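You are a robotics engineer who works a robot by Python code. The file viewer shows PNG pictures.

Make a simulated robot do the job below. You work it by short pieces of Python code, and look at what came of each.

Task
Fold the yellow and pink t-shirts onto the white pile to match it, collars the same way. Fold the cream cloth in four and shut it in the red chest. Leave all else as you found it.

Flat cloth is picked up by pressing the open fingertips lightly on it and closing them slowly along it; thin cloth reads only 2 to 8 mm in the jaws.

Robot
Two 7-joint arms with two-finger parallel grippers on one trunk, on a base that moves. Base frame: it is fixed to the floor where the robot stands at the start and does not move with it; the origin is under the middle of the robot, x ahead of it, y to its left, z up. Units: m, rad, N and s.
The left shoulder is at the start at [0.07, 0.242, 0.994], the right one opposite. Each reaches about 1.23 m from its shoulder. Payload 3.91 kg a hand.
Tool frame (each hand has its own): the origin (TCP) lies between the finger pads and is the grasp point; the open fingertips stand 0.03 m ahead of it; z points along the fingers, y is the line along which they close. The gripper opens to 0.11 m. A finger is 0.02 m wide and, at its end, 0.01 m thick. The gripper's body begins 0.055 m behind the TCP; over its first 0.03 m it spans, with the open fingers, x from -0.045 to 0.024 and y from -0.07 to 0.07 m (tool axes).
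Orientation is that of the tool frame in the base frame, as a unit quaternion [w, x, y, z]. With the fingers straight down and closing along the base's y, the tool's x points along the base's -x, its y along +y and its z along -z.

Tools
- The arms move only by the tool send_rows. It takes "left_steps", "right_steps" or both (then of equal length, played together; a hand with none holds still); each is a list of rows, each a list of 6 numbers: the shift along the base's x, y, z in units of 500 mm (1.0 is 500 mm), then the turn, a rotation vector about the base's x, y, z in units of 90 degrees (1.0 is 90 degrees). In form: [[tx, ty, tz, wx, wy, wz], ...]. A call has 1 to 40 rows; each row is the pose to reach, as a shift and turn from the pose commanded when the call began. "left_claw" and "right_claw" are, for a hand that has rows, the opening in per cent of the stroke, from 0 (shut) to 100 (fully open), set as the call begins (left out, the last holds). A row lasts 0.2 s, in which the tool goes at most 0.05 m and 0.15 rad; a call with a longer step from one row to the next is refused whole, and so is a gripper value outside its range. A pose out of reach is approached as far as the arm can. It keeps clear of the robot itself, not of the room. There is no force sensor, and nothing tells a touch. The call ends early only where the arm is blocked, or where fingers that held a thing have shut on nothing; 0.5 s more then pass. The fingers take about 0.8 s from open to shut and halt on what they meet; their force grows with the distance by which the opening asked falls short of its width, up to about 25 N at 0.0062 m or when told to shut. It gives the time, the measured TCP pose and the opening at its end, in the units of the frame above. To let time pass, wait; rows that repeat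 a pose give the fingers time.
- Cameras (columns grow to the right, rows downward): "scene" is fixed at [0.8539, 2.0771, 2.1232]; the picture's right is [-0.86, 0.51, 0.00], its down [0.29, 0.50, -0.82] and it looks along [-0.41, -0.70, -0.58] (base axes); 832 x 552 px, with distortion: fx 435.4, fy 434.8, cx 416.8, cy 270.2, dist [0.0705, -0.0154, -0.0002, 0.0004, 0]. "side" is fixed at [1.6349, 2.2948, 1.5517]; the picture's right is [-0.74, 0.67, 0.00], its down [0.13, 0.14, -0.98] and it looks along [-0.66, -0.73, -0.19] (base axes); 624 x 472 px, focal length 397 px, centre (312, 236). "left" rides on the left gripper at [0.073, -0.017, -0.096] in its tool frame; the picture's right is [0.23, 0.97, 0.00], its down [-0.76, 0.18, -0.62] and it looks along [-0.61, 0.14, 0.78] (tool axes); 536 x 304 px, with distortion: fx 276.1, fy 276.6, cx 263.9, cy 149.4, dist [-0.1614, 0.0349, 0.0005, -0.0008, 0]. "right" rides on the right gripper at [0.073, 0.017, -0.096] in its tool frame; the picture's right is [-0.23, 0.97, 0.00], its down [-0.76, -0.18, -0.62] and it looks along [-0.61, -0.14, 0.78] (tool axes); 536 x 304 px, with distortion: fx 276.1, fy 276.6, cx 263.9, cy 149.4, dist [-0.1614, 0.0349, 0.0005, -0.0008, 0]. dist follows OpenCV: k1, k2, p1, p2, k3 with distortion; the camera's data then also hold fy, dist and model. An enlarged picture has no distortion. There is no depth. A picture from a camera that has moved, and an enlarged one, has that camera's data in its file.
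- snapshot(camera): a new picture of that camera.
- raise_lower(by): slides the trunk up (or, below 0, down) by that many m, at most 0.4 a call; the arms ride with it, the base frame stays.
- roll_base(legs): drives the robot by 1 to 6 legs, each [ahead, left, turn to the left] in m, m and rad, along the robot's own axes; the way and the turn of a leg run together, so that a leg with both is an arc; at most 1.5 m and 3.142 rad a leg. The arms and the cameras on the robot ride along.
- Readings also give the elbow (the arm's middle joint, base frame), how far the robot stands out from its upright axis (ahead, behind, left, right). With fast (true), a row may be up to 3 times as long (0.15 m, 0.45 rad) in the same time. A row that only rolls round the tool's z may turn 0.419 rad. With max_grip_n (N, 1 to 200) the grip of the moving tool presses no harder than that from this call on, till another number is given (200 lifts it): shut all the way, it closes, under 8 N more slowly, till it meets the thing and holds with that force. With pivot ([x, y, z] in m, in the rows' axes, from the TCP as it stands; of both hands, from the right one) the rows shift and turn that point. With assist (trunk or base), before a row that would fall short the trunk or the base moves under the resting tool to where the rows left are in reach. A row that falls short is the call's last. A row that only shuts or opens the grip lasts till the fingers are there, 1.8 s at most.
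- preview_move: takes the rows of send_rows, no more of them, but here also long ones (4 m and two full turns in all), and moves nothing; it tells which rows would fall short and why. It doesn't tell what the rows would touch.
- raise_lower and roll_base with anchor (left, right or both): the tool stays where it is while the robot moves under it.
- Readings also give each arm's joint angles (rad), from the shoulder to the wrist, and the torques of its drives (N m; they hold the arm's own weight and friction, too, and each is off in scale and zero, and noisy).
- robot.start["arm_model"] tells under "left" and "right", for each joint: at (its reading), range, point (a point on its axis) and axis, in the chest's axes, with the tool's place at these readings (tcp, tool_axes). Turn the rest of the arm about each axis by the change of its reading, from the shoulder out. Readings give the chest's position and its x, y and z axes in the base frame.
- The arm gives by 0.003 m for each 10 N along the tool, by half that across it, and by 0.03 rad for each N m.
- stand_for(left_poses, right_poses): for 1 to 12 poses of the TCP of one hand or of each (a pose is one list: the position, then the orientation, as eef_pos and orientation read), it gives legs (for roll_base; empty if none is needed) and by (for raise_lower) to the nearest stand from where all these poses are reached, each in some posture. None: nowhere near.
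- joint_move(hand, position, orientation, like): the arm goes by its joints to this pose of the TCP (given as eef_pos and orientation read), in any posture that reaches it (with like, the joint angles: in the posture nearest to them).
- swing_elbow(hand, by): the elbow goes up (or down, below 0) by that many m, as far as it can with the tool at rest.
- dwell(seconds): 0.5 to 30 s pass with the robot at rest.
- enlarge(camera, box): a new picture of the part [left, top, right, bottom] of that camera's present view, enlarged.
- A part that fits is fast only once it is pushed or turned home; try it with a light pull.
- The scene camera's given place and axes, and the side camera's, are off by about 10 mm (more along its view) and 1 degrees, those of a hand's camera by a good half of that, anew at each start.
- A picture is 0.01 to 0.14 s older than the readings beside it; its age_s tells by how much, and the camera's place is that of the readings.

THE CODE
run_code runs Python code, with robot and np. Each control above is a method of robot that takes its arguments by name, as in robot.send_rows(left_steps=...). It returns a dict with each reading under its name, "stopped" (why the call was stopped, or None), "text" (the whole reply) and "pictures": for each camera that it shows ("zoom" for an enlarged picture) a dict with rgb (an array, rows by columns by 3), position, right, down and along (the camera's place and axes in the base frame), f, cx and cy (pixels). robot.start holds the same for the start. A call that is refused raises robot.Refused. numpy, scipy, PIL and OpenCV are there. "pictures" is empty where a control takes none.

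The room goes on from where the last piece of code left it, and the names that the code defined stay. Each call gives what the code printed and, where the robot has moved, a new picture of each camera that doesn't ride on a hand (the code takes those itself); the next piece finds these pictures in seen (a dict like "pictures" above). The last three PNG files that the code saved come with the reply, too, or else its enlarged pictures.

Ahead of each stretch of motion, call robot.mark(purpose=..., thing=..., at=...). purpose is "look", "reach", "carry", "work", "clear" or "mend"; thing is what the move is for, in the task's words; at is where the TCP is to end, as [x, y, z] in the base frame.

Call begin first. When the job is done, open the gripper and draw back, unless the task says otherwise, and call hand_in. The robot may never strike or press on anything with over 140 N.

Request:
begin()

```text
The code runs in /workdir/runs/start0.
clock: 0.0
left_eef_pos: [0.642, 0.03, 1.4244]
left_orientation: [-0.001, 0.0, 1.0, 0.0]
left_grip_width: 0.11
left_joint angles: [2.752, 0.29, -2.159, 1.323, -0.496, 1.796, -2.335]
left_joint torques: [34.05, -2.47, 12.65, -14.68, 0.21, 0.02, 0.17]
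left_elbow: [0.289, 0.368, 1.474]
right_eef_pos: [0.4524, -0.5468, 1.3489]
right_orientation: [-0.001, 0.0, 1.0, -0.001]
right_grip_width: 0.11
right_joint angles: [0.309, 2.288, 0.211, 1.737, -0.75, 1.913, -2.862]
right_joint torques: [6.08, 36.03, 13.73, -9.13, 0.37, -0.31, -0.01]
right_elbow: [-0.005, -0.645, 1.349]
trunk travel left (down, up): [-0.439, 0.501]
robot x, y, heading: [-0.0008, 0.0035, 0.001]
stands out: [0.7, 0.27, 0.46, 0.74]
chest position: [0.0054, -0.0031, 0.9931]
chest axes: [[1.0, 0.0001, -0.0054], [0.0, 1.0, 0.0031], [0.0054, -0.0031, 1.0]]
at 0 s; pictures: scene, side
```

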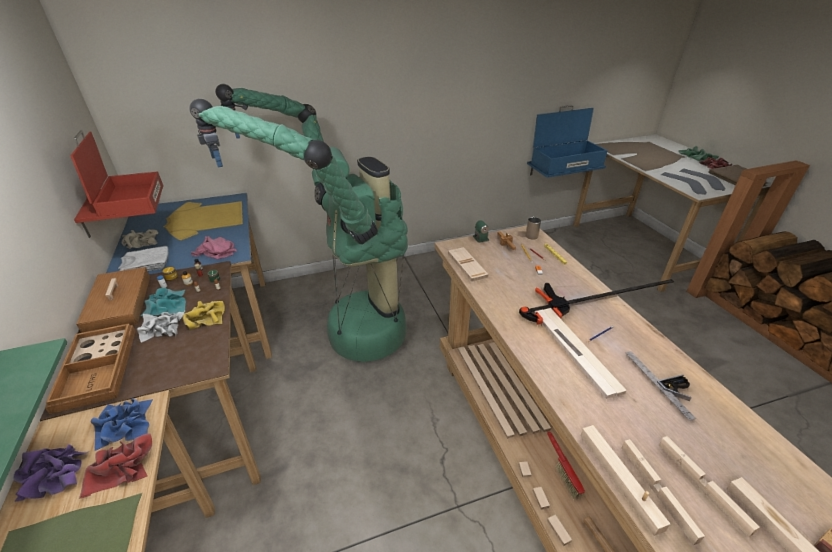

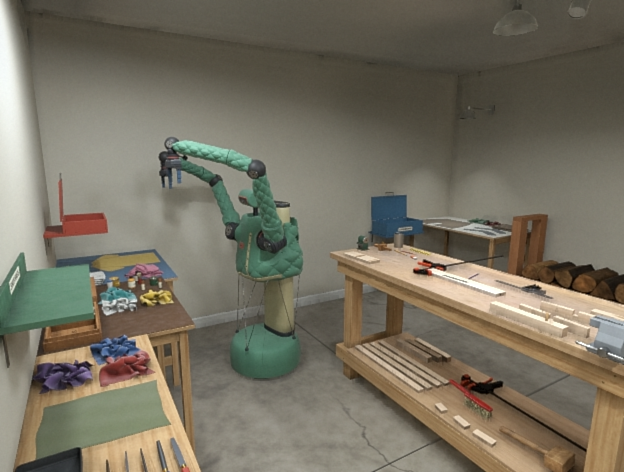

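```python
print(robot.start.keys())
print(robot.start['arm_model'])
from PIL import Image
def save(p,name): Image.fromarray(p['rgb']).save(name)
r=robot.enlarge(camera='scene',box=[90,170,280,296]); z1=r['pictures']['zoom']; save(z1,'a.png')
print({k:v for k,v in z1.items() if k!='rgb'}, z1['rgb'].shape)
r=robot.enlarge(camera='scene',box=[50,115,200,245]); z2=r['pictures']['zoom']; save(z2,'b.png')
r=robot.enlarge(camera='side',box=[30,160,200,320]); z3=r['pictures']['zoom']; save(z3,'c.png')
print(r['text'])
```

```text
dict_keys(['stopped', 'text', 'clock', 'left_eef_pos', 'left_orientation', 'left_grip_width', 'left_joint angles', 'left_joint torques', 'left_elbow', 'right_eef_pos', 'right_orientation', 'right_grip_width', 'right_joint angles', 'right_joint torques', 'right_elbow', 'trunk travel left (down, up)', 'robot x, y, heading', 'stands out', 'chest position', 'chest axes', 'pictures', 'arm_model'])
{'left': {'at': [2.75204, 0.29042, -2.15967, 1.32296, -0.49585, 1.79559, -2.33612], 'range': [[-1.15192, 2.96706], [-0.40143, 2.56563], [-2.56563, 2.56563], [0.03491, 2.51327], [-2.86234, 2.86234], [-2.00713, 2.00713], [-3.00197, 3.00197]], 'point': [[0.0647, 0.159, 0.0006], [0.0647, 0.2456, 0.0003], [0.1229, 0.2925, 0.1443], [0.2813, 0.3724, 0.4808], [0.3964, 0.278, 0.5497], [0.6251, 0.0399, 0.6285], [0.6255, 0.0396, 0.5735]], 'axis': [[0.0, -1.0, 0.0031], [-0.9271, 0.0012, 0.3748], [-0.3591, -0.2892, -0.8874], [0.7113, 0.5307, -0.4608], [-0.6738, 0.7014, -0.2323], [0.7208, 0.6932, 0.0022], [-0.0083, 0.0055, 1.0]], 'slides': [False, False, False, False, False, False, False], 'tcp': [0.6267, 0.0389, 0.4385], 'tool_axes': [[-1.0, -0.0006, -0.0083], [-0.0005, 1.0, -0.0055], [0.0083, -0.0055, -1.0]]}, 'right': {'at': [0.3084, 2.28882, 0.21101, 1.73625, -0.75102, 1.91323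, -2.86304], 'range': [[-1.15192, 2.96706], [-0.40143, 2.56563], [-2.56563, 2.56563], [0.03491, 2.51327], [-2.86234, 2.86234], [-2.00713, 2.00713], [-3.00197, 3.00197]], 'point': [[0.0647, -0.1528, 0.0015], [0.0647, -0.2394, 0.0018], [0.0317, -0.3613, 0.1037], [-0.0125, -0.6405, 0.3583], [0.1297, -0.6254, 0.4386], [0.4362, -0.5368, 0.5546], [0.4367, -0.5372, 0.4996]], 'axis': [[0.0, -1.0, 0.0031], [-0.9512, -0.0009, -0.3087], [-0.2031, -0.7511, 0.6281], [-0.4265, 0.6453, 0.6338], [0.9028, 0.2611, 0.3418], [-0.2742, 0.9616, -0.0103], [0.0089, -0.0082, -0.9999]], 'slides': [False, False, False, False, False, False, False], 'tcp': [0.4379, -0.5383, 0.3646], 'tool_axes': [[-1.0, 0.0007, -0.0089], [0.0008, 1.0, -0.0082], [0.0089, -0.0082, -0.9999]]}}
{'position': array([0.8539, 2.0771, 2.1232]), 'right': array([-0.8625,  0.506 ,  0.    ]), 'down': array([ 0.2931,  0.4996, -0.8152]), 'along': array([-0.4125, -0.7031, -0.5792]), 'f': 1917.2, 'cx': 1411.2, 'cy': 437.4, 'age_s': 0.075} (550, 832, 3)
2.95 times; it has an f, cx and cy of its own
at 0 s; pictures: a.png, b.png, c.png
```

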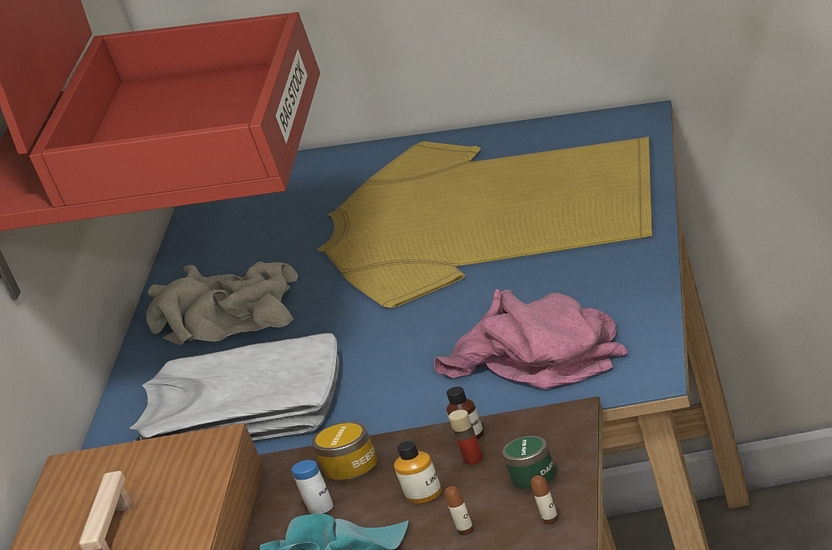

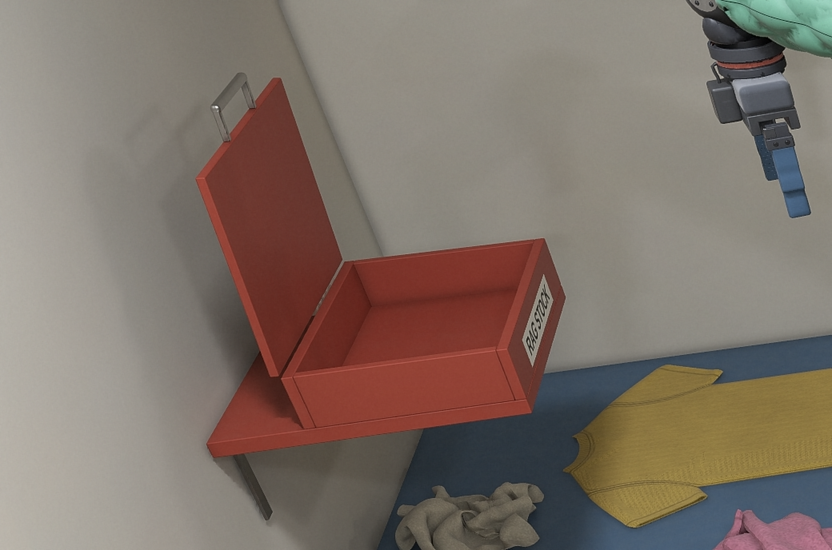

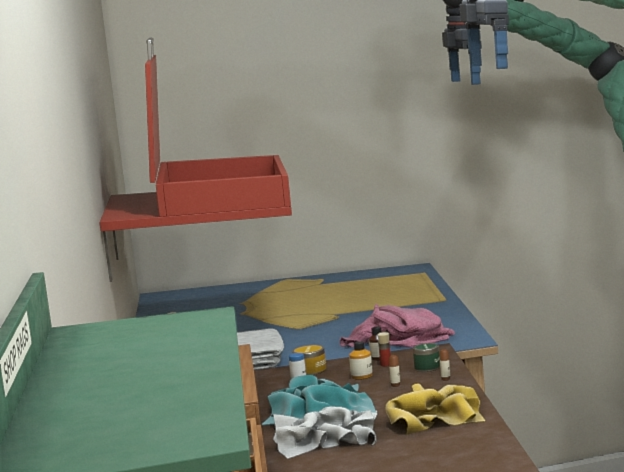

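```python
L=robot.snapshot(camera='left')['pictures']['left']; R=robot.snapshot(camera='right')['pictures']['right']
for p in (L,R): print({k:v for k,v in p.items() if k!='rgb'})
Image.fromarray(L['rgb']).resize((1072,608),Image.LANCZOS).save('a.png');Image.fromarray(R['rgb']).resize((1072,608),Image.LANCZOS).save('b.png')
print({k:v for k,v in robot.start['pictures']['scene'].items() if k!='rgb'})
```

```text
{'position': array([0.5687, 0.0133, 1.5201]), 'right': array([-0.2273,  0.9738,  0.0033]), 'down': array([0.7644, 0.1763, 0.6202]), 'along': array([ 0.6034,  0.1434, -0.7844]), 'f': 276.1, 'cx': 263.9, 'cy': 149.4, 'fy': 276.6, 'dist': array([-0.1614,  0.0349,  0.0005, -0.0008,  0.    ]), 'model': 'radial', 'age_s': 0.08}
{'position': array([ 0.3808, -0.5294,  1.4444]), 'right': array([ 0.2285,  0.9736, -0.0011]), 'down': array([ 0.7637, -0.1786,  0.6204]), 'along': array([ 0.6038, -0.1426, -0.7843]), 'f': 276.1, 'cx': 263.9, 'cy': 149.4, 'fy': 276.6, 'dist': array([-0.1614,  0.0349,  0.0005, -0.0008,  0.    ]), 'model': 'radial', 'age_s': 0.087}
{'position': array([0.8539, 2.0771, 2.1232]), 'right': array([-0.8625,  0.506 ,  0.    ]), 'down': array([ 0.2931,  0.4996, -0.8152]), 'along': array([-0.4125, -0.7031, -0.5792]), 'f': 435.4, 'cx': 416.8, 'cy': 270.2, 'fy': 434.8, 'dist': array([ 0.0705, -0.0154, -0.0002,  0.0004,  0.    ]), 'model': 'radial', 'age_s': 0.075}
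at 0 s; pictures: a.png, b.png
```

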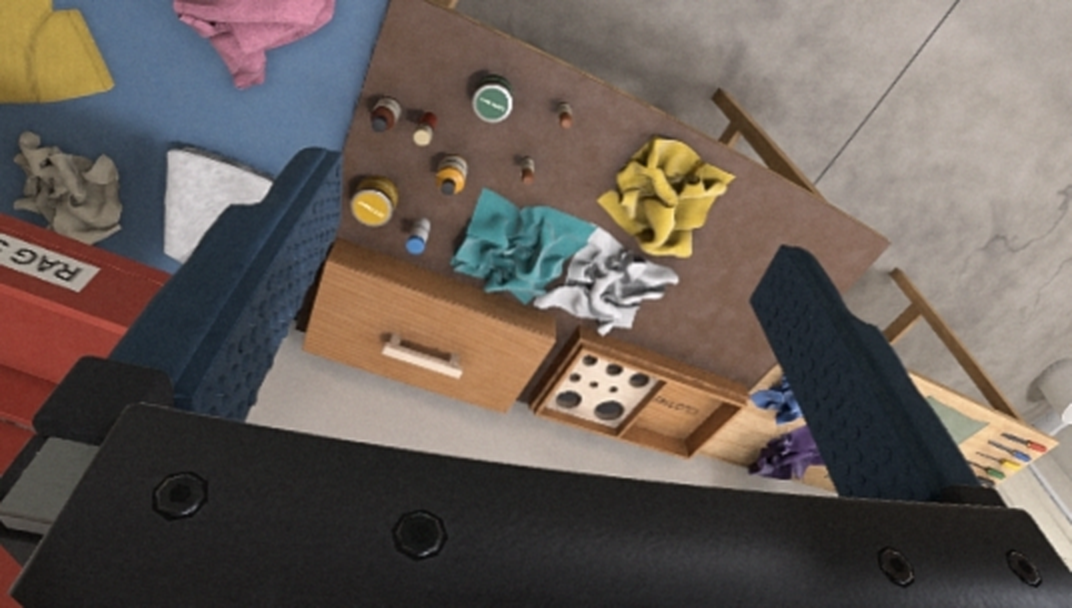

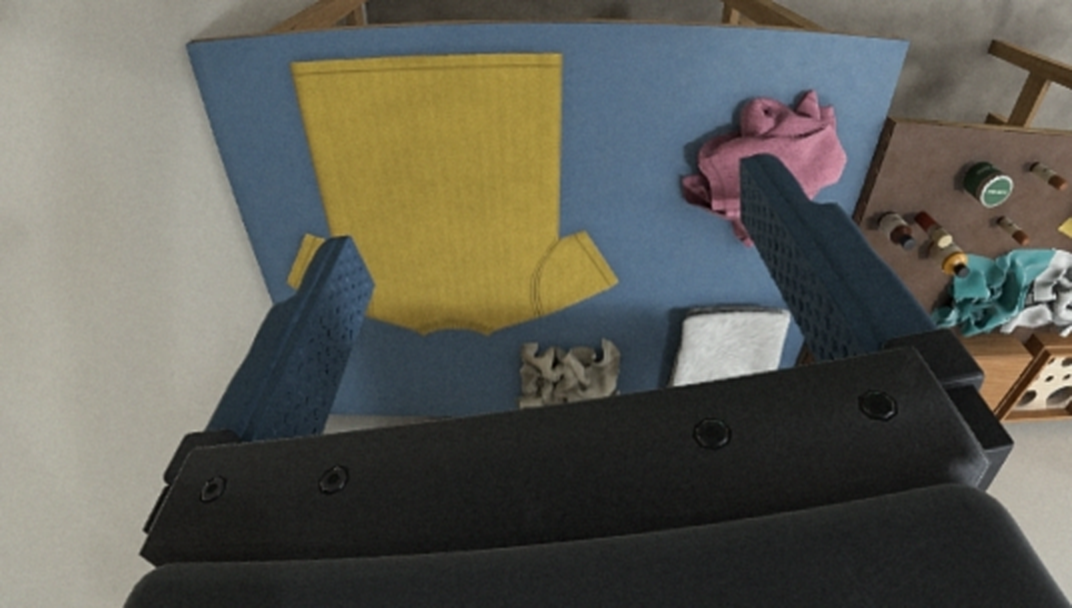

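```python
import cv2, json
from scipy.spatial.transform import Rotation as Rot
def Kof(p): return np.array([[p['f'],0,p['cx']],[0,p.get('fy',p['f']),p['cy']],[0,0,1.]])
def dof(p): return np.array(p.get('dist',np.zeros(5)),float)
def Mof(p): 
    M=np.array([p['right'],p['down'],p['along']],float)
    u,s,vt=np.linalg.svd(M); return u@vt
def ray(p,u,v):
    x=cv2.undistortPointsIter(np.array([[[u,v]]],float),Kof(p),dof(p),None,None,(cv2.TERM_CRITERIA_COUNT|cv2.TERM_CRITERIA_EPS,50,1e-9))[0,0]
    d=Mof(p).T@np.array([x[0],x[1],1.]); return np.array(p['position'],float),d/np.linalg.norm(d)
def onz(p,u,v,z):
    o,d=ray(p,u,v); return o+d*(z-o[2])/d[2]
def tri(*obs):
    A=np.zeros((3,3));b=np.zeros(3);rs=[ray(*o) for o in obs]
    for o,d in rs:
        P=np.eye(3)-np.outer(d,d);A+=P;b+=P@o
    X=np.linalg.solve(A,b)
    return X,[float(np.linalg.norm(np.cross(X-o,d))) for o,d in rs]
def proj(p,X):
    X=np.atleast_2d(np.array(X,float)); c=(X-np.array(p['position']))@Mof(p).T
    x=c[:,0]/c[:,2];y=c[:,1]/c[:,2];k1,k2,p1,p2,k3=dof(p);r2=x*x+y*y
    s=1+k1*r2+k2*r2**2+k3*r2**3
    xd=x*s+2*p1*x*y+p2*(r2+2*x*x); yd=y*s+p1*(r2+2*y*y)+2*p2*x*y
    K=Kof(p); out=np.stack([K[0,0]*xd+K[0,2],K[1,1]*yd+K[1,2]],1)
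    out[(c[:,2]<=0)|(r2>3)]=-1e4
    return out
def ortho(p,z,x0,x1,y0,y1,res=0.001,name=None,grid=0.1):
    # up = +x ; right = -y
    xs=np.arange(x1,x0,-res); ys=np.arange(y1,y0,-res)
    XX,YY=np.meshgrid(xs,ys,indexing='ij')
    uv=proj(p,np.stack([XX.ravel(),YY.ravel(),np.full(XX.size,z)],1)).reshape(len(xs),len(ys),2).astype(np.float32)
    im=cv2.remap(p['rgb'],uv[...,0],uv[...,1],cv2.INTER_CUBIC)
    if grid:
        for gx in np.arange(np.ceil(x0/grid)*grid,x1,grid):
            r=int(round((x1-gx)/res)); 
            if 0<=r<im.shape[0]: im[r,::4]=(255,255,255); cv2.putText(im,'%.2f'%gx,(2,r-2),0,0.4,(255,255,0),1)
        for gy in np.arange(np.ceil(y0/grid)*grid,y1,grid):
            c=int(round((y1-gy)/res)); 
            if 0<=c<im.shape[1]: im[::4,c]=(255,255,255); cv2.putText(im,'%.2f'%gy,(c+2,12),0,0.4,(255,255,0),1)
    if name: Image.fromarray(im).save(name)
    return im
np.set_printoptions(precision=4,suppress=True,linewidth=150)
# corners of table: near-left (px in z1: 688,395), near-right(671,101)
print(tri((z1,671,101),(R,188/2,42/2)))
print(tri((z1,688,396),(R,908/2,41/2)))
print('hem',tri((z1,649,137),(R,292/2,63/2)),tri((z1,652,236),(R,562/2,54/2)))
print('slv',tri((z1,388,308),(R,619/2,284/2),(L,113/2,89/2)),tri((z1,465,277),(R,584/2,231/2)))
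print('collar',tri((z1,318,249),(R,490/2,335/2)))
print('table',tri((z1,671,101),(z3,430,263)),tri((z1,688,396),(z3,497,346)))
r=robot.enlarge(camera='right',box=[80,0,290,200]); zr1=r['pictures']['zoom']; save(zr1,'a.png'); print(r['text'])
r=robot.enlarge(camera='right',box=[250,0,470,210]); zr2=r['pictures']['zoom']; save(zr2,'b.png')
r=robot.enlarge(camera='scene',box=[110,225,200,285]); z4=r['pictures']['zoom']; save(z4,'c.png')
```

```text
(array([ 0.4313, -0.9724,  0.7695]), [0.017908388345376978, 0.017908388345376777])
(array([ 0.6199, -0.0985,  0.7697]), [0.009448702714043493, 0.009448702714043623])
hem (array([ 0.4936, -0.8531,  0.7712]), [0.01622729089458007, 0.01622729089457982]) (array([ 0.5634, -0.5313,  0.7718]), [0.013343819690377803, 0.013343819690377883])
slv (array([ 0.9113, -0.5182,  0.7698]), [0.015053890377851889, 0.01069266878632895, 0.013195388341976042]) (array([ 0.8143, -0.5494,  0.7661]), [0.01182778705990038, 0.011827787059900405])
collar (array([ 0.982 , -0.7383,  0.7627]), [0.01279811149492619, 0.012798111494926429])
table (array([ 0.4764, -0.8238,  0.8496]), [0.011174922116975707, 0.011174922116976125]) (array([ 0.6441, -0.0248,  0.8287]), [0.011051555120411156, 0.011051555120411009])
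1.36 times; it has an f, cx and cy of its own
at 0 s; pictures: a.png, b.png, c.png
```

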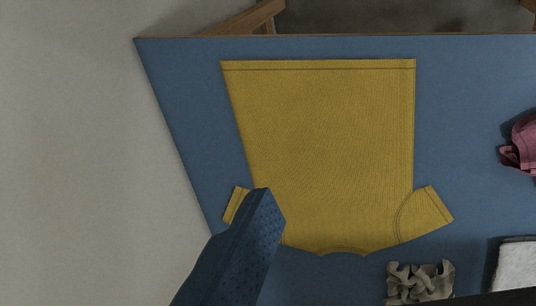

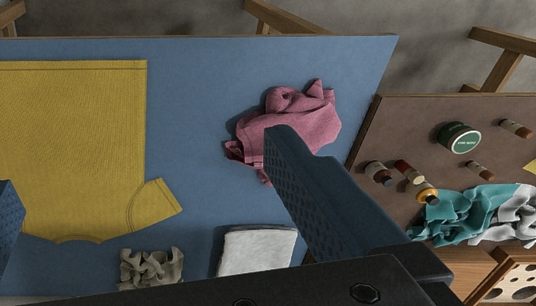

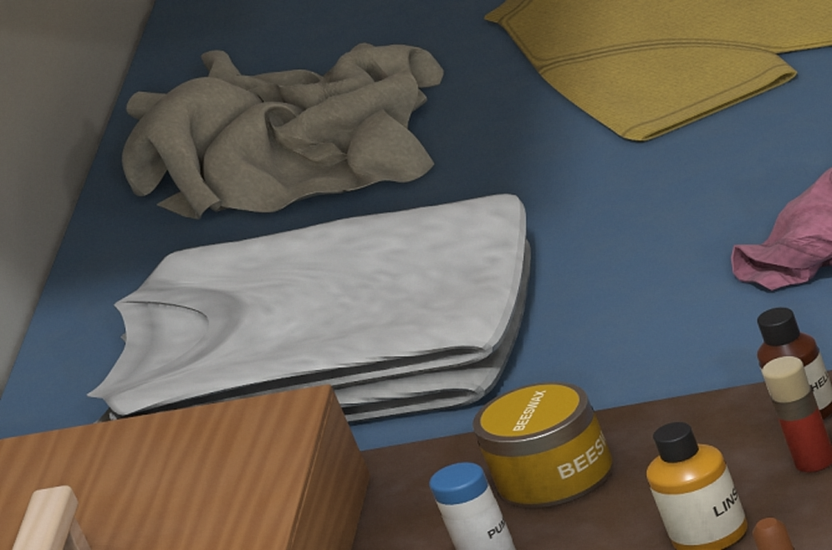

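```python
print(tri((R,619/2,284/2),(L,113/2,89/2)))
print(tri((R,584/2,231/2),(L,80/2,1/2)))
print(tri((R,988/2,184/2),(L,492/2,101/2)),'green lid')
print(tri((R,890/2,120/2),(L,393/2,-3/2)),'brown corner')
print(tri((R,688/2,311/2),(L,167/2,150/2)),'white corner')
ortho(R,0.77,0.35,1.35,-1.2,0.1,0.00125,'a.png')
ortho(z1,0.77,0.35,1.35,-1.2,0.1,0.00125,'b.png')
ortho(L,0.77,0.35,1.35,-1.0,0.3,0.00125,'c.png')
```

```text
(array([ 0.8902, -0.5107,  0.7909]), [0.0022660532848157154, 0.0022660532848158676])
(array([ 0.7798, -0.5436,  0.7917]), [0.004829045044261111, 0.004829045044261033])
(array([0.8047, 0.0225, 0.8229]), [0.002367731720540371, 0.0023677317205406173]) green lid
(array([ 0.7073, -0.1214,  0.7867]), [0.001550524936329467, 0.0015505249363293447]) brown corner
(array([ 0.9518, -0.4172,  0.8171]), [0.008641050747841638, 0.008641050747841791]) white corner
at 0 s; pictures: a.png, b.png, c.png
```

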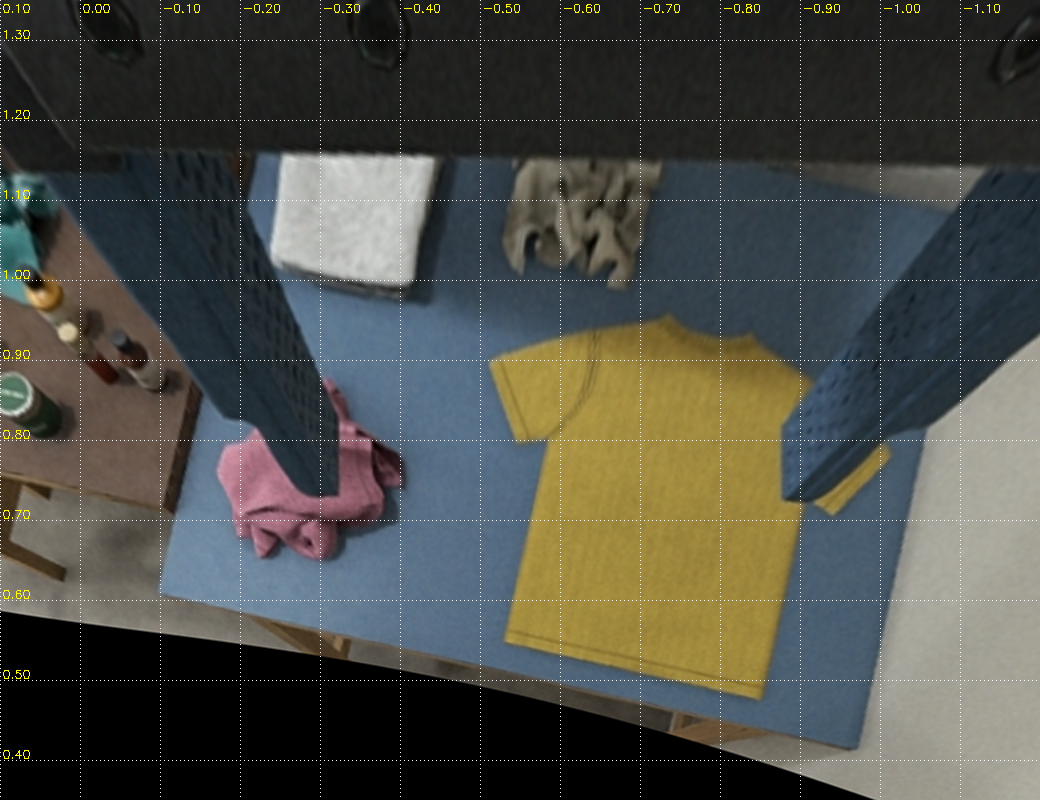

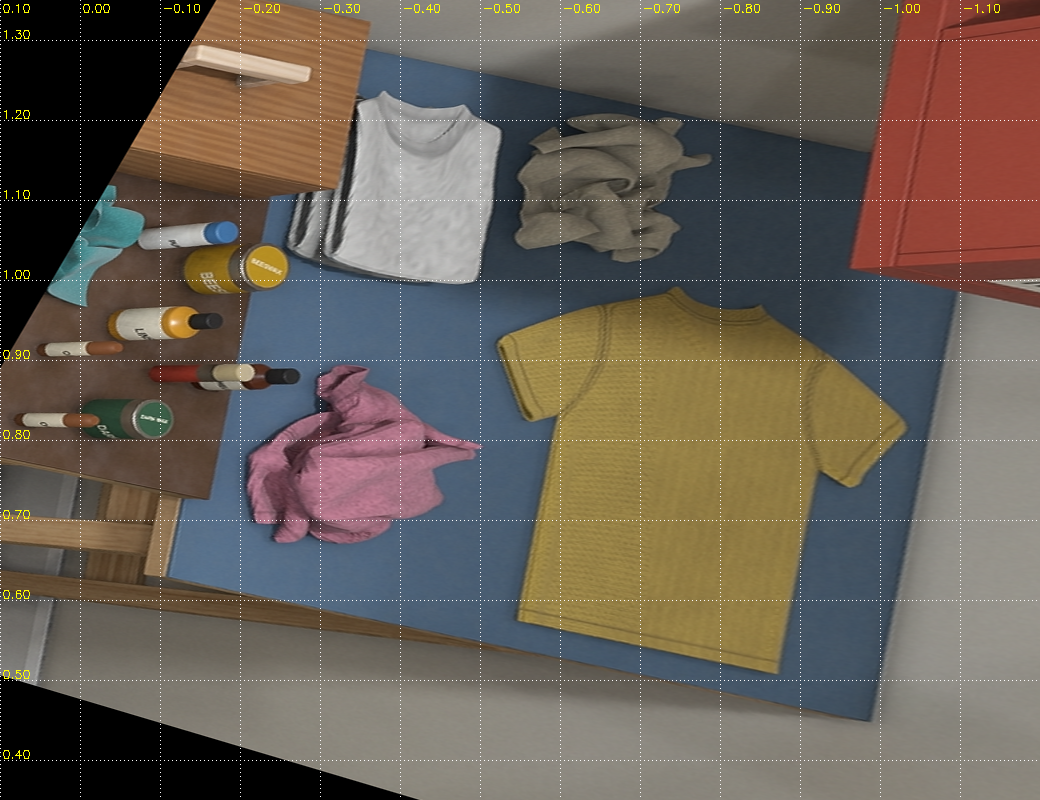

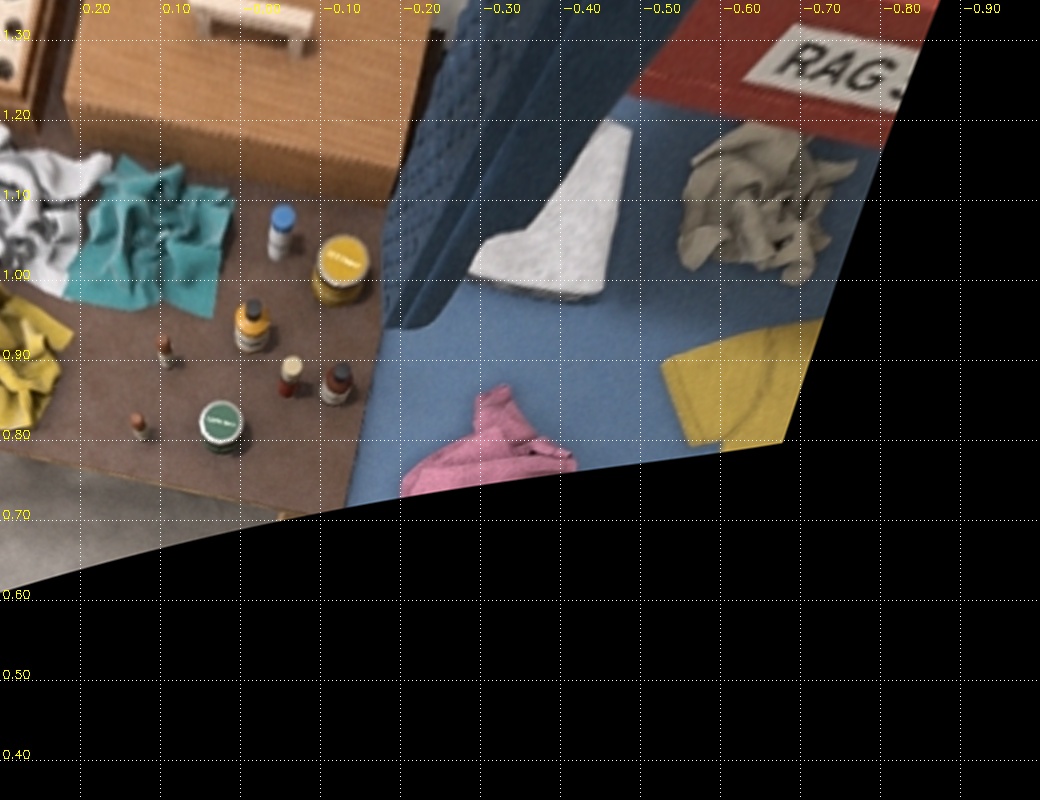

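```python
import datetime; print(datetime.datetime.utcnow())
def zoom(cam,box,name=None):
    p=robot.enlarge(camera=cam,box=[int(b) for b in box])['pictures']['zoom']
    if name: save(p,name)
    return p
def hires(cam,s=3):
    # tile enlargements into one undistorted, s times finer picture
    base=robot.snapshot(camera=cam)['pictures'][cam]; H,W=base['rgb'].shape[:2]
    f=base['f']*s; Wo,Ho=int(W*s*1.15),int(H*s*1.1)
    out=np.zeros((Ho,Wo,3),np.uint8); cx,cy=Wo/2,Ho/2
    w,h=W/s,H/s
    n=s+1
    for i in range(n):
        for j in range(n):
            l=(W-w)*i/(n-1); t=(H-h)*j/(n-1)
            z=zoom(cam,[l,t,min(W,l+w),min(H,t+h)])
            A=np.array([[f/z['f'],0,cx-z['cx']*f/z['f']],[0,f/z['f'],cy-z['cy']*f/z['f']]])
            im=cv2.warpAffine(z['rgb'],A,(Wo,Ho),flags=cv2.INTER_LINEAR)
            m=cv2.warpAffine(np.full(z['rgb'].shape[:2],255,np.uint8),A,(Wo,Ho))==255
            out[m]=im[m]
    p={k:base[k] for k in('position','right','down','along')}; p.update(f=f,cx=cx,cy=cy,rgb=out)
    return p
import time; t=time.time()
R0=hires('right',2); print(time.time()-t)
L0=hires('left',2)
save(R0,'a.png'); save(L0,'b.png')
z5=zoom('scene',[40,150,340,350],'c.png')
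print(robot.snapshot(camera='left')['clock'])
```

```text
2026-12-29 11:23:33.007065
3.2278060913085938
Traceback (most recent call last):
  File "code5", line 28, in <module>
    print(robot.snapshot(camera='left')['clock'])
          ~~~~~~~~~~~~~~~~~~~~~~~~~~~~~^^^^^^^^^
KeyError: 'clock'
at 0 s; pictures: a.png, b.png, c.png
```

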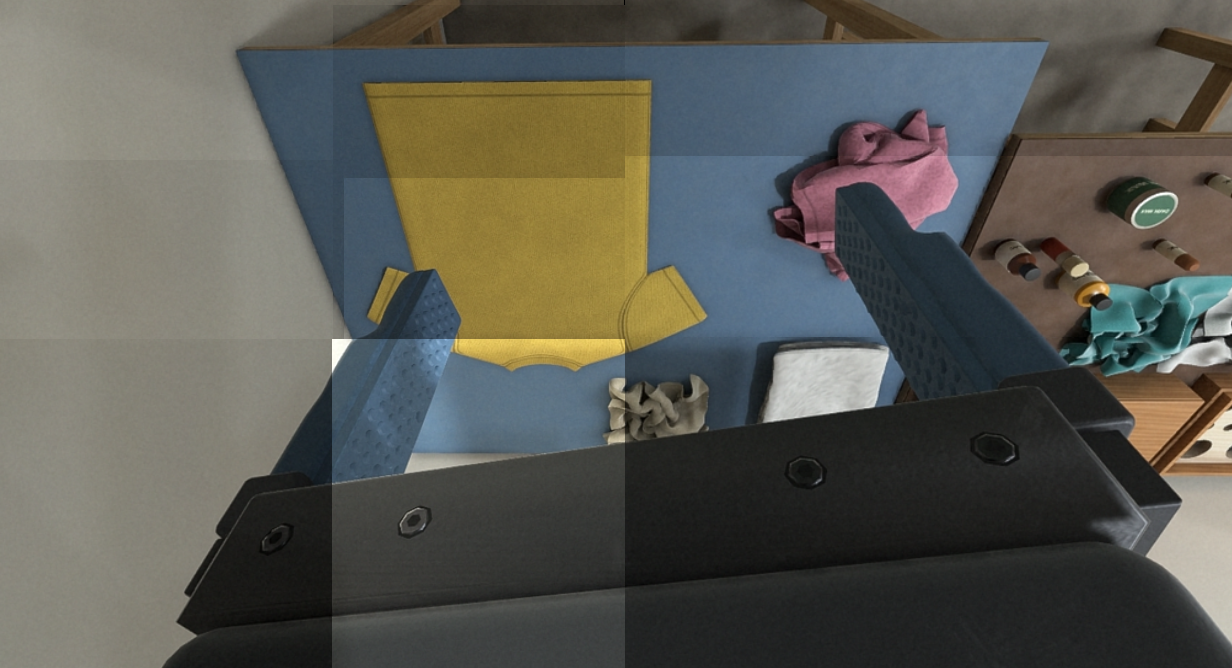

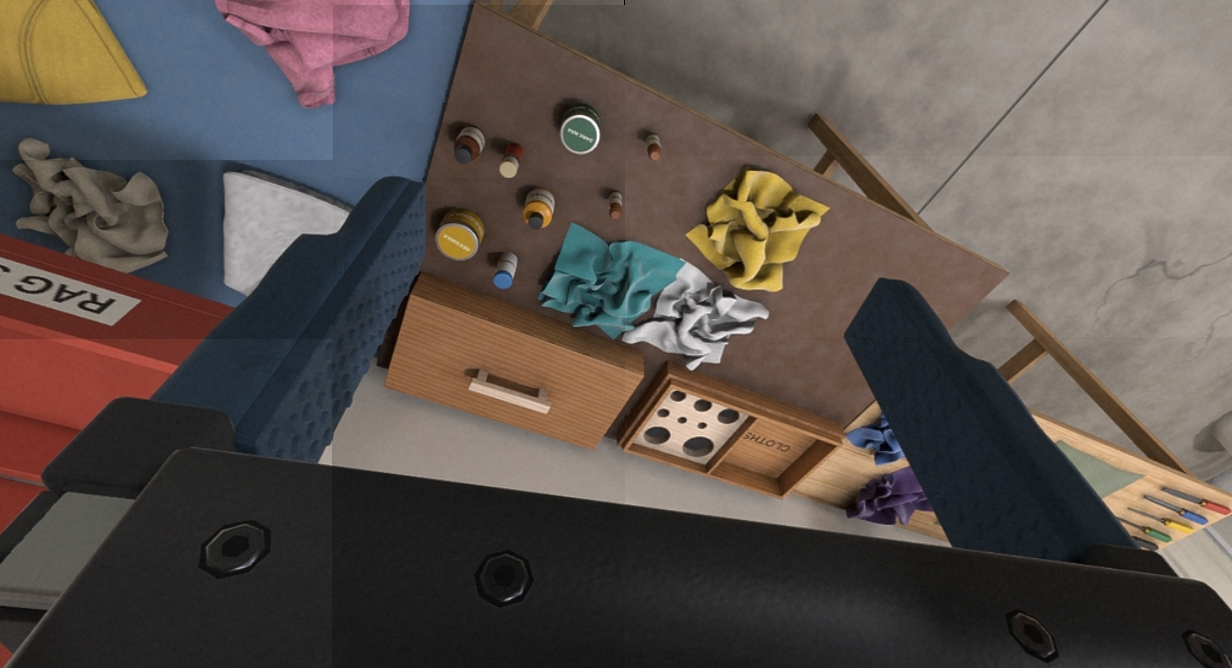

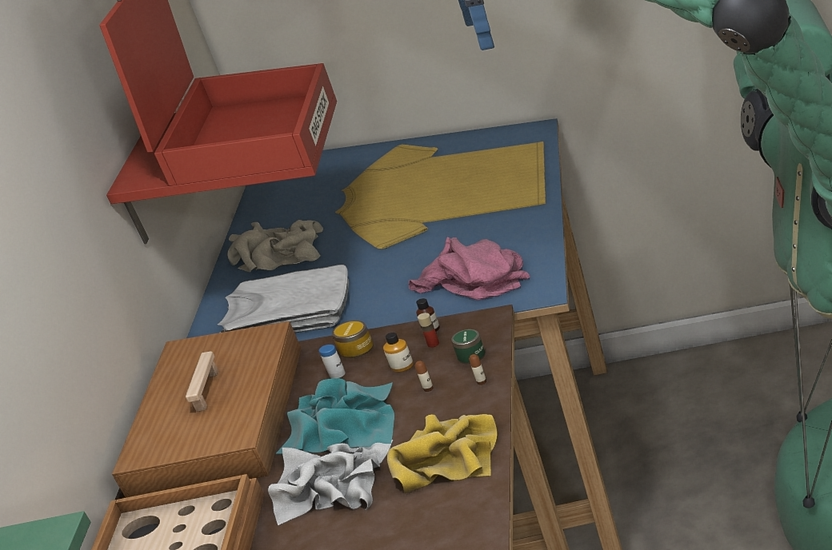

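```python
z6=zoom('scene',[170,110,310,202],'a.png')
z7=zoom('side',[120,130,224,209],'b.png')
z8=zoom('side',[70,235,190,325],'c.png')
for h in('left','right'):
    P=np.array(robot.start[h+'_eef_pos'])
    tips=[P+[0,s*0.06,-0.03] for s in(1,-1)]
    print(h,proj(z6,tips),proj(z7,tips))
```

```text
left [[330.122  319.6344]
 [298.1679 267.6425]] [[371.6316 347.4511]
 [319.5336 341.3599]]
right [[436.8404 153.3177]
 [408.0038 117.7869]] [[317.5221 378.8969]
 [276.9518 373.031 ]]
at 0 s; pictures: a.png, b.png, c.png
```

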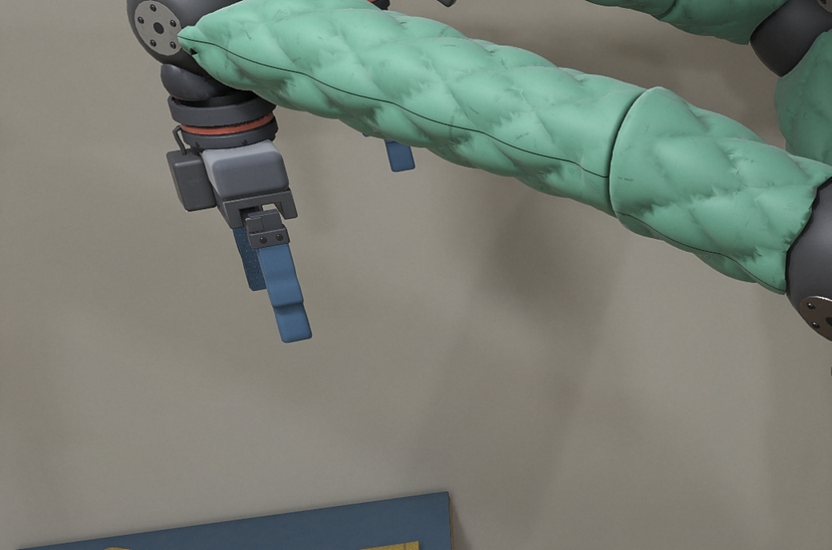

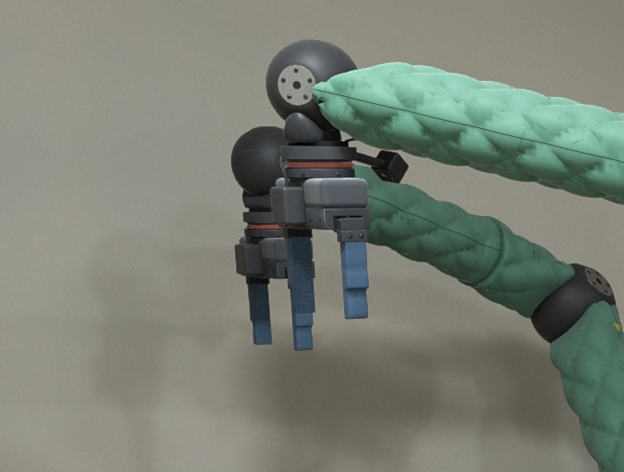

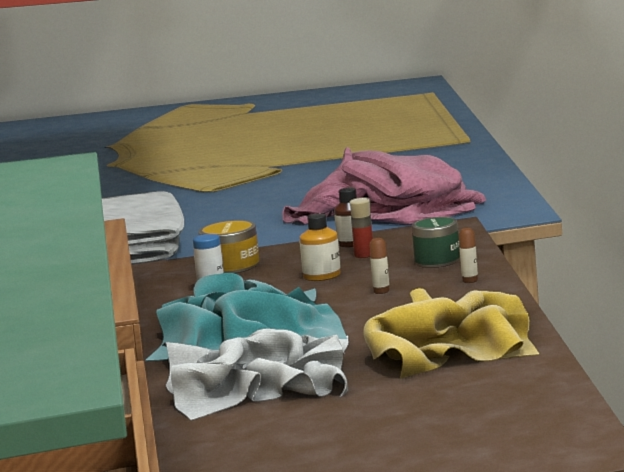

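```python
from scipy.optimize import least_squares
def q2R(q): return Rot.from_quat([q[1],q[2],q[3],q[0]])
def R2q(r): q=r.as_quat(); return [q[3],q[0],q[1],q[2]]
CAL={k:np.zeros(6) for k in('scene','side','left','right')}
def corr(p,cam,c=None):
    # correction in the camera's own axes
    c=CAL[cam] if c is None else c
    M=Mof(p); q=dict(p); q['position']=np.array(p['position'])+M.T@c[:3]
    M2=(M.T@Rot.from_rotvec(c[3:]).as_matrix()).T
    q['right'],q['down'],q['along']=M2; return q
OBS={ # name: list of (cam,pic,u,v)
'tNR':[('right',R0,238,50),('scene',z1,671,101),('side',z8,442,76)],
'tNL':[('right',R0,1048,42),('scene',z1,688,396),('side',z8,561,223)],
'hemR':[('right',R0,365,83),('scene',z1,649,137),('side',z8,433,92)],
'hemL':[('right',R0,651,81),('scene',z1,652,236),('side',z8,471,142)],
'slvLu':[('right',R0,708,317),('scene',z1,388,308),('side',z8,208,191),('left',L0,147,93)],
'slvLl':[('right',R0,675,266),('scene',z1,465,277),('side',z8,281,173)],
'slvRl':[('right',R0,387,268),('scene',z1,473,160),('side',z8,252,110)],
'colL':[('right',R0,580,371),('scene',z1,318,249),('side',z8,107,165)],
'colR':[('right',R0,511,372),('scene',z1,331,213),('side',z8,109,146)],
'brown':[('right',R0,1013,135),('scene',z1,598,398),('side',z8,476,216)],
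'green':[('right',R0,1152,208),('scene',z1,525,449),('side',z8,436,225),('left',L0,580,133)],
'cream':[('right',R0,1078,267),('scene',z1,458,415),('side',z8,360,200),('left',L0,508,169)],
'dark':[('right',R0,1029,272),('scene',z1,455,392),('side',z8,347,189),('left',L0,463,156)],
'black':[('right',R0,1102,301),('scene',z1,406,447),('side',z8,317,215),('left',L0,536,221)],
'bees':[('scene',z1,339,436),('side',z8,229,229),('left',L0,457,241)],
'blue':[('scene',z1,304,468),('side',z8,206,239),('left',L0,503,280)],
}
def toolpt(h,pt,st=None):
    st=st or robot.start
    return np.array(st[h+'_eef_pos'])+q2R(st[h+'_orientation']).apply(pt)
KNOWN=[('scene',z6,297,340,toolpt('left',[0,0.063,0.03]),2),('scene',z6,402,170,toolpt('right',[0,0.063,0.03]),2),
('side',z7,356,318,toolpt('left',[0,0.06,0.03]),2),('side',z7,303,349,toolpt('right',[0,0.06,0.03]),2),('side',z7,262,344,toolpt('right',[0,-0.06,0.03]),2),
('right',R0,836,188,toolpt('right',[0.01,0.055,0.03]),6),('right',R0,433,269,toolpt('right',[0.01,-0.055,0.03]),6),('right',R0,461,322,toolpt('right',[-0.01,-0.055,0.03]),6),
('left',L0,420,182,toolpt('left',[0.01,-0.055,0.03]),6),('left',L0,880,280,toolpt('left',[0.01,0.055,0.03]),6),('left',L0,845,331,toolpt('left',[-0.01,0.055,0.03]),6)]
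FLAT={'tNR':0,'tNL':0,'hemR':0.003,'hemL':0.003,'slvLu':0.003,'slvLl':0.003,'slvRl':0.003,'colL':0.004,'colR':0.004}
cams=list(CAL)
def BA(verbose=True):
    names=list(OBS)
    X0=[tri(*[(corr(p,c),u,v) for c,p,u,v in OBS[n]])[0] for n in names]
    x0=np.concatenate([np.concatenate([CAL[c] for c in cams]),[0.78],np.ravel(X0)])
    def f(x,show=False):
        C={c:x[6*i:6*i+6] for i,c in enumerate(cams)}; zt=x[24]; X=x[25:].reshape(-1,3); r=[]
        for c in cams:
            s=1 if c in('scene','side') else 0.55
            r+=list(C[c]/(s*np.array([.007,.007,.015,.012,.012,.012])))
        for n,P in zip(names,X):
            e=[]
            for c,p,u,v in OBS[n]: e+=list((proj(corr(p,c,C[c]),P)[0]-[u,v])/1.5)
            if n in FLAT: e.append((P[2]-zt-FLAT[n])/0.0015)
            if show: print(n,P,np.round(e,1))
            r+=e
        for c,p,u,v,P,s in KNOWN:
            e=(proj(corr(p,c,C[c]),P)[0]-[u,v])/s; r+=list(e)
            if show: print(c,e)
        return np.array(r)
    s=least_squares(f,x0,loss='soft_l1')
    if verbose: f(s.x,True)
    for i,c in enumerate(cams): CAL[c]=s.x[6*i:6*i+6]
    cov=np.linalg.inv(s.jac.T@s.jac); print('zt',s.x[24],np.sqrt(cov[24,24])); print(CAL)
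    return s.x[24],dict(zip(names,s.x[25:].reshape(-1,3)))
ZT,PTS=BA()
```

```text
tNR [ 0.4093 -0.9731  0.7807] [-0.2  0.3  0.   0.4  0.4  0.1  0.2]
tNL [ 0.6024 -0.1025  0.7794] [ 0.1 -0.7 -1.7  0.1  0.  -0.9 -0.6]
hemR [ 0.4714 -0.8513  0.7845] [-0.2  0.   0.1  0.4 -0.   1.   0.7]
hemL [ 0.5421 -0.5331  0.7836] [ 0.  -0.7 -0.2  0.1 -0.6  0.1  0.2]
slvLu [ 0.8917 -0.5137  0.7838] [-0.5  0.2  0.2  0.1  0.   0.1  0.3  0.   0.3]
slvLl [ 0.7909 -0.5469  0.7833] [-0.2 -0.2 -0.5  0.6  0.3 -0.6 -0. ]
slvRl [ 0.707  -0.9466  0.7804] [ 0.7  1.   3.5 -5.6 -0.4 -0.6 -2. ]
colL [ 0.9546 -0.7317  0.7846] [-0.4  0.4 -0.3  0.8  0.6 -0.1  0.1]
colR [ 0.9264 -0.8401  0.7845] [-0.1 -1.3 -0.6  0.2  0.  -0.3  0.1]
brown [ 0.6973 -0.1287  0.797 ] [ 0.2  1.2  0.9 -1.1  0.   1.5]
green [0.7999 0.0182 0.8451] [-0.5 -0.5 -0.1  0.  -0.2 -0.6  0.7  0.2]
cream [ 0.854  -0.0598  0.8661] [ 0.   0.2  0.  -0.2  0.1  0.2  0.1 -0.1]
dark [ 0.8495 -0.1146  0.865 ] [ 0.9  0.3 -0.4 -0.2  0.   0.9 -0.6 -0.7]
black [ 0.9144 -0.0178  0.8691] [ 0.1  0.4  0.3 -0.5  0.3  0.9 -0.2  0.5]
bees [ 0.9789 -0.1184  0.845 ] [ 0.5  0.4 -0.5 -0.5  0.  -0.1]
blue [ 1.0199 -0.0509  0.8574] [-0.1  0.2  0.2 -0.1 -0.2  0.1]
scene [-0.1132 -0.1506]
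scene [ 0.4406 -0.3306]
side [ 0.1565 -0.2523]
side [-0.3893  0.3281]
side [-0.2792 -0.3068]
right [-0.5507 -0.4394]
right [ 0.2456 -0.0634]
right [0.2236 0.1612]
left [ 0.1049 -0.3076]
left [-0.0649 -0.793 ]
left [-0.6326  1.0079]
zt 0.7803796259812049 0.0027858523267641822
{'scene': array([ 0.0003, -0.0091, -0.0034,  0.0005,  0.0104,  0.0057]), 'side': array([ 0.0005,  0.0031,  0.0059, -0.0087,  0.0052, -0.0059]), 'left': array([-0.0099, -0.003 ,  0.0113, -0.0019,  0.0008,  0.0039]), 'right': array([-0.0045,  0.0001, -0.0113, -0.0036, -0.0009, -0.0024])}
at 0 s; pictures: none, as the robot has not moved
```

```python
z9=zoom('side',[25,165,129,244],'a.png')
z10=zoom('scene',[200,200,480,385],'b.png')
z11=zoom('side',[130,270,400,420],'c.png')
```

```text
at 0 s; pictures: a.png, b.png, c.png
```

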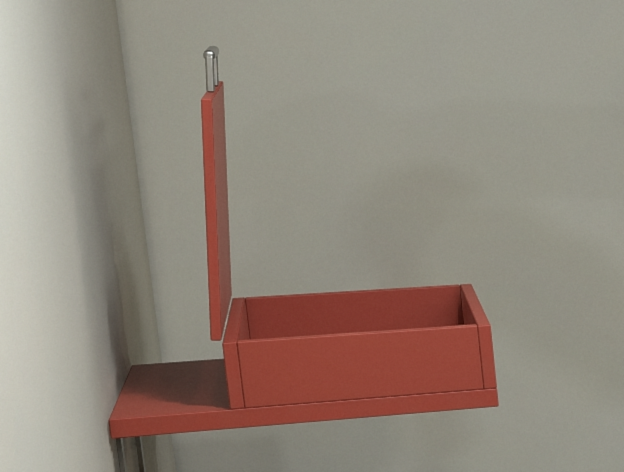

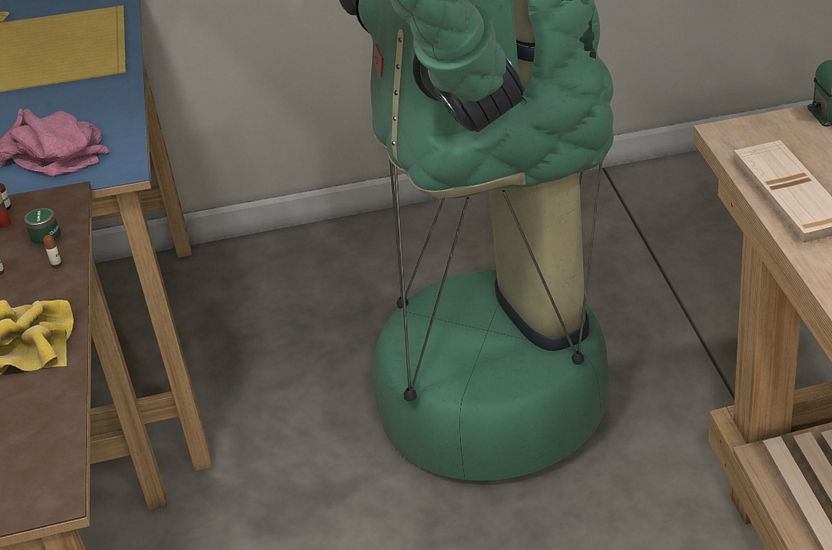

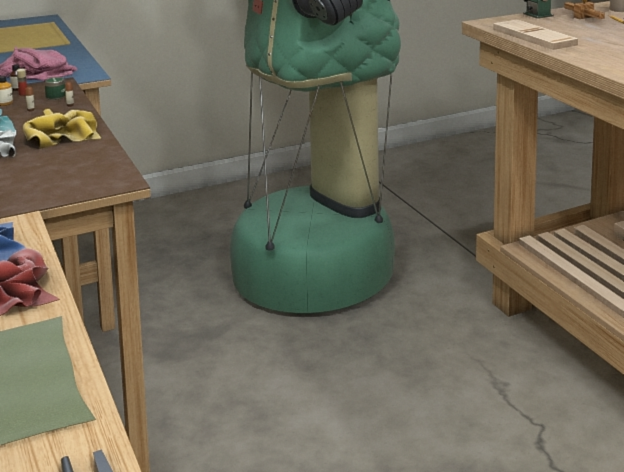

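```python
O=PTS['tNR'].copy(); O[2]=0
d=PTS['tNL']-PTS['tNR']; TH=np.arctan2(d[1],d[0])-np.pi/2; print(np.degrees(TH))
RT=Rot.from_rotvec([0,0,TH])
def T2B(p): return RT.apply(np.array(p,float))+O
def B2T(p): return RT.inv().apply(np.array(p,float)-O)
S=lambda p:corr(p,'scene'); D=lambda p:corr(p,'side')
for n,a,b in [('box FL',(499,349),(490,323)),('box FR',(544,238),(471,284)),('box BL',(282,378),(223,342)),('box BR',(344,261),(232,298)),
 ('shelf FL bot',(531,413),(498,406)),('shelf BL top',(207,446),(109,420)),('lid L',(197,180),(202,97)),('lid R',(281,79),(224,82)),('hL',(213,106),(208,53)),('hR',(242,76),(213,49)),('lid bot L',(270,376),(211,340))]:
    X,e=tri((S(z2),*a),(D(z9),*b)); print(n,B2T(X),np.round(e,4))
for n in PTS: print(n,B2T(PTS[n]))
for uv in [(190,245),(390,207),(620,165),(690,152)]: print('skirt',B2T(onz(S(z10),*uv,0)))
for uv in [(185,256),(203,469),(155,507)]: print('leg',B2T(onz(S(z10),*uv,0)))
print('bench',B2T(tri((S(z10),694,127),(D(z11),463,22))[0]))
print('robot',B2T([0,0,0]))
def orthoT(p,z,u0=-0.05,u1=0.72,v0=-0.05,v1=0.95,res=0.001,name=None,grid=0.1):
    us=np.arange(u1,u0,-res); vs=np.arange(v1,v0,-res)
    UU,VV=np.meshgrid(us,vs,indexing='ij')
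    uv=proj(p,T2B(np.stack([UU.ravel(),VV.ravel(),np.full(UU.size,z)],1))).reshape(len(us),len(vs),2).astype(np.float32)
    im=cv2.remap(p['rgb'],uv[...,0],uv[...,1],cv2.INTER_CUBIC)
    if grid:
        for g in np.arange(np.ceil(u0/grid)*grid,u1,grid):
            r=int(round((u1-g)/res))
            if 0<=r<im.shape[0]: im[r,::5]=(255,255,255); cv2.putText(im,'%.2f'%g,(2,r-2),0,0.4,(255,255,0),1)
        for g in np.arange(np.ceil(v0/grid)*grid,v1,grid):
            c=int(round((v1-g)/res))
            if 0<=c<im.shape[1]: im[::5,c]=(255,255,255); cv2.putText(im,'%.2f'%g,(c+2,12),0,0.4,(255,255,0),1)
    if name: Image.fromarray(im).save(name)
    return im
orthoT(S(z1),0.783,name='a.png'); orthoT(corr(R0,'right'),0.783,name='b.png')
orthoT(S(z4),0.82,0.35,0.7,0.55,0.9,0.0005,name='c.png',grid=0.05)
```

```text
-12.508720637248672
box FL [0.3741 0.8235 1.1782] [0.0022 0.0022]
box FR [0.3728 0.4716 1.1724] [0.0002 0.0002]
box BL [0.5991 0.8079 1.1721] [0.0004 0.0004]
box BR [0.6012 0.47   1.1716] [0.0002 0.0002]
shelf FL bot [0.3719 0.8083 1.0899] [0.0001 0.0001]
shelf BL top [0.6962 0.8135 1.1061] [0.0006 0.0006]
lid L [0.592  0.8138 1.4034] [0.0013 0.0013]
lid R [0.5855 0.4756 1.4014] [0.0001 0.0001]
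hL [0.589  0.6948 1.4409] [0.0007 0.0007]
hR [0.5877 0.5846 1.4397] [0.0004 0.0004]
lid bot L [0.6091 0.8071 1.1753] [0.0004 0.0004]
tNR [0.     0.     0.7807]
tNL [0.     0.8918 0.7794]
hemR [0.0343 0.1324 0.7845]
hemL [0.0344 0.4583 0.7836]
slvLu [0.3715 0.553  0.7838]
slvLl [0.2803 0.4988 0.7833]
slvRl [0.285  0.0904 0.7804]
colL [0.4801 0.3538 0.7846]
colR [0.476  0.2419 0.7845]
brown [0.0983 0.8868 0.797 ]
green [0.1666 1.0523 0.8451]
cream [0.2363 0.9879 0.8661]
dark [0.2439 0.9334 0.865 ]
black [0.2863 1.042  0.8691]
bees [0.371  0.9578 0.845 ]
blue [0.3964 1.0326 0.8574]
skirt [ 0.0313 -0.0034  0.    ]
skirt [-0.5158 -0.0098  0.    ]
skirt [-1.2012 -0.0091  0.    ]
skirt [-1.4235 -0.01    0.    ]
leg [0.0466 0.0434 0.    ]
leg [0.0458 0.8593 0.    ]
leg [0.1496 0.9402 0.    ]
bench [-0.9513  1.2246  0.9057]
robot [-0.6103  0.8614  0.    ]
at 0 s; pictures: a.png, b.png, c.png
```

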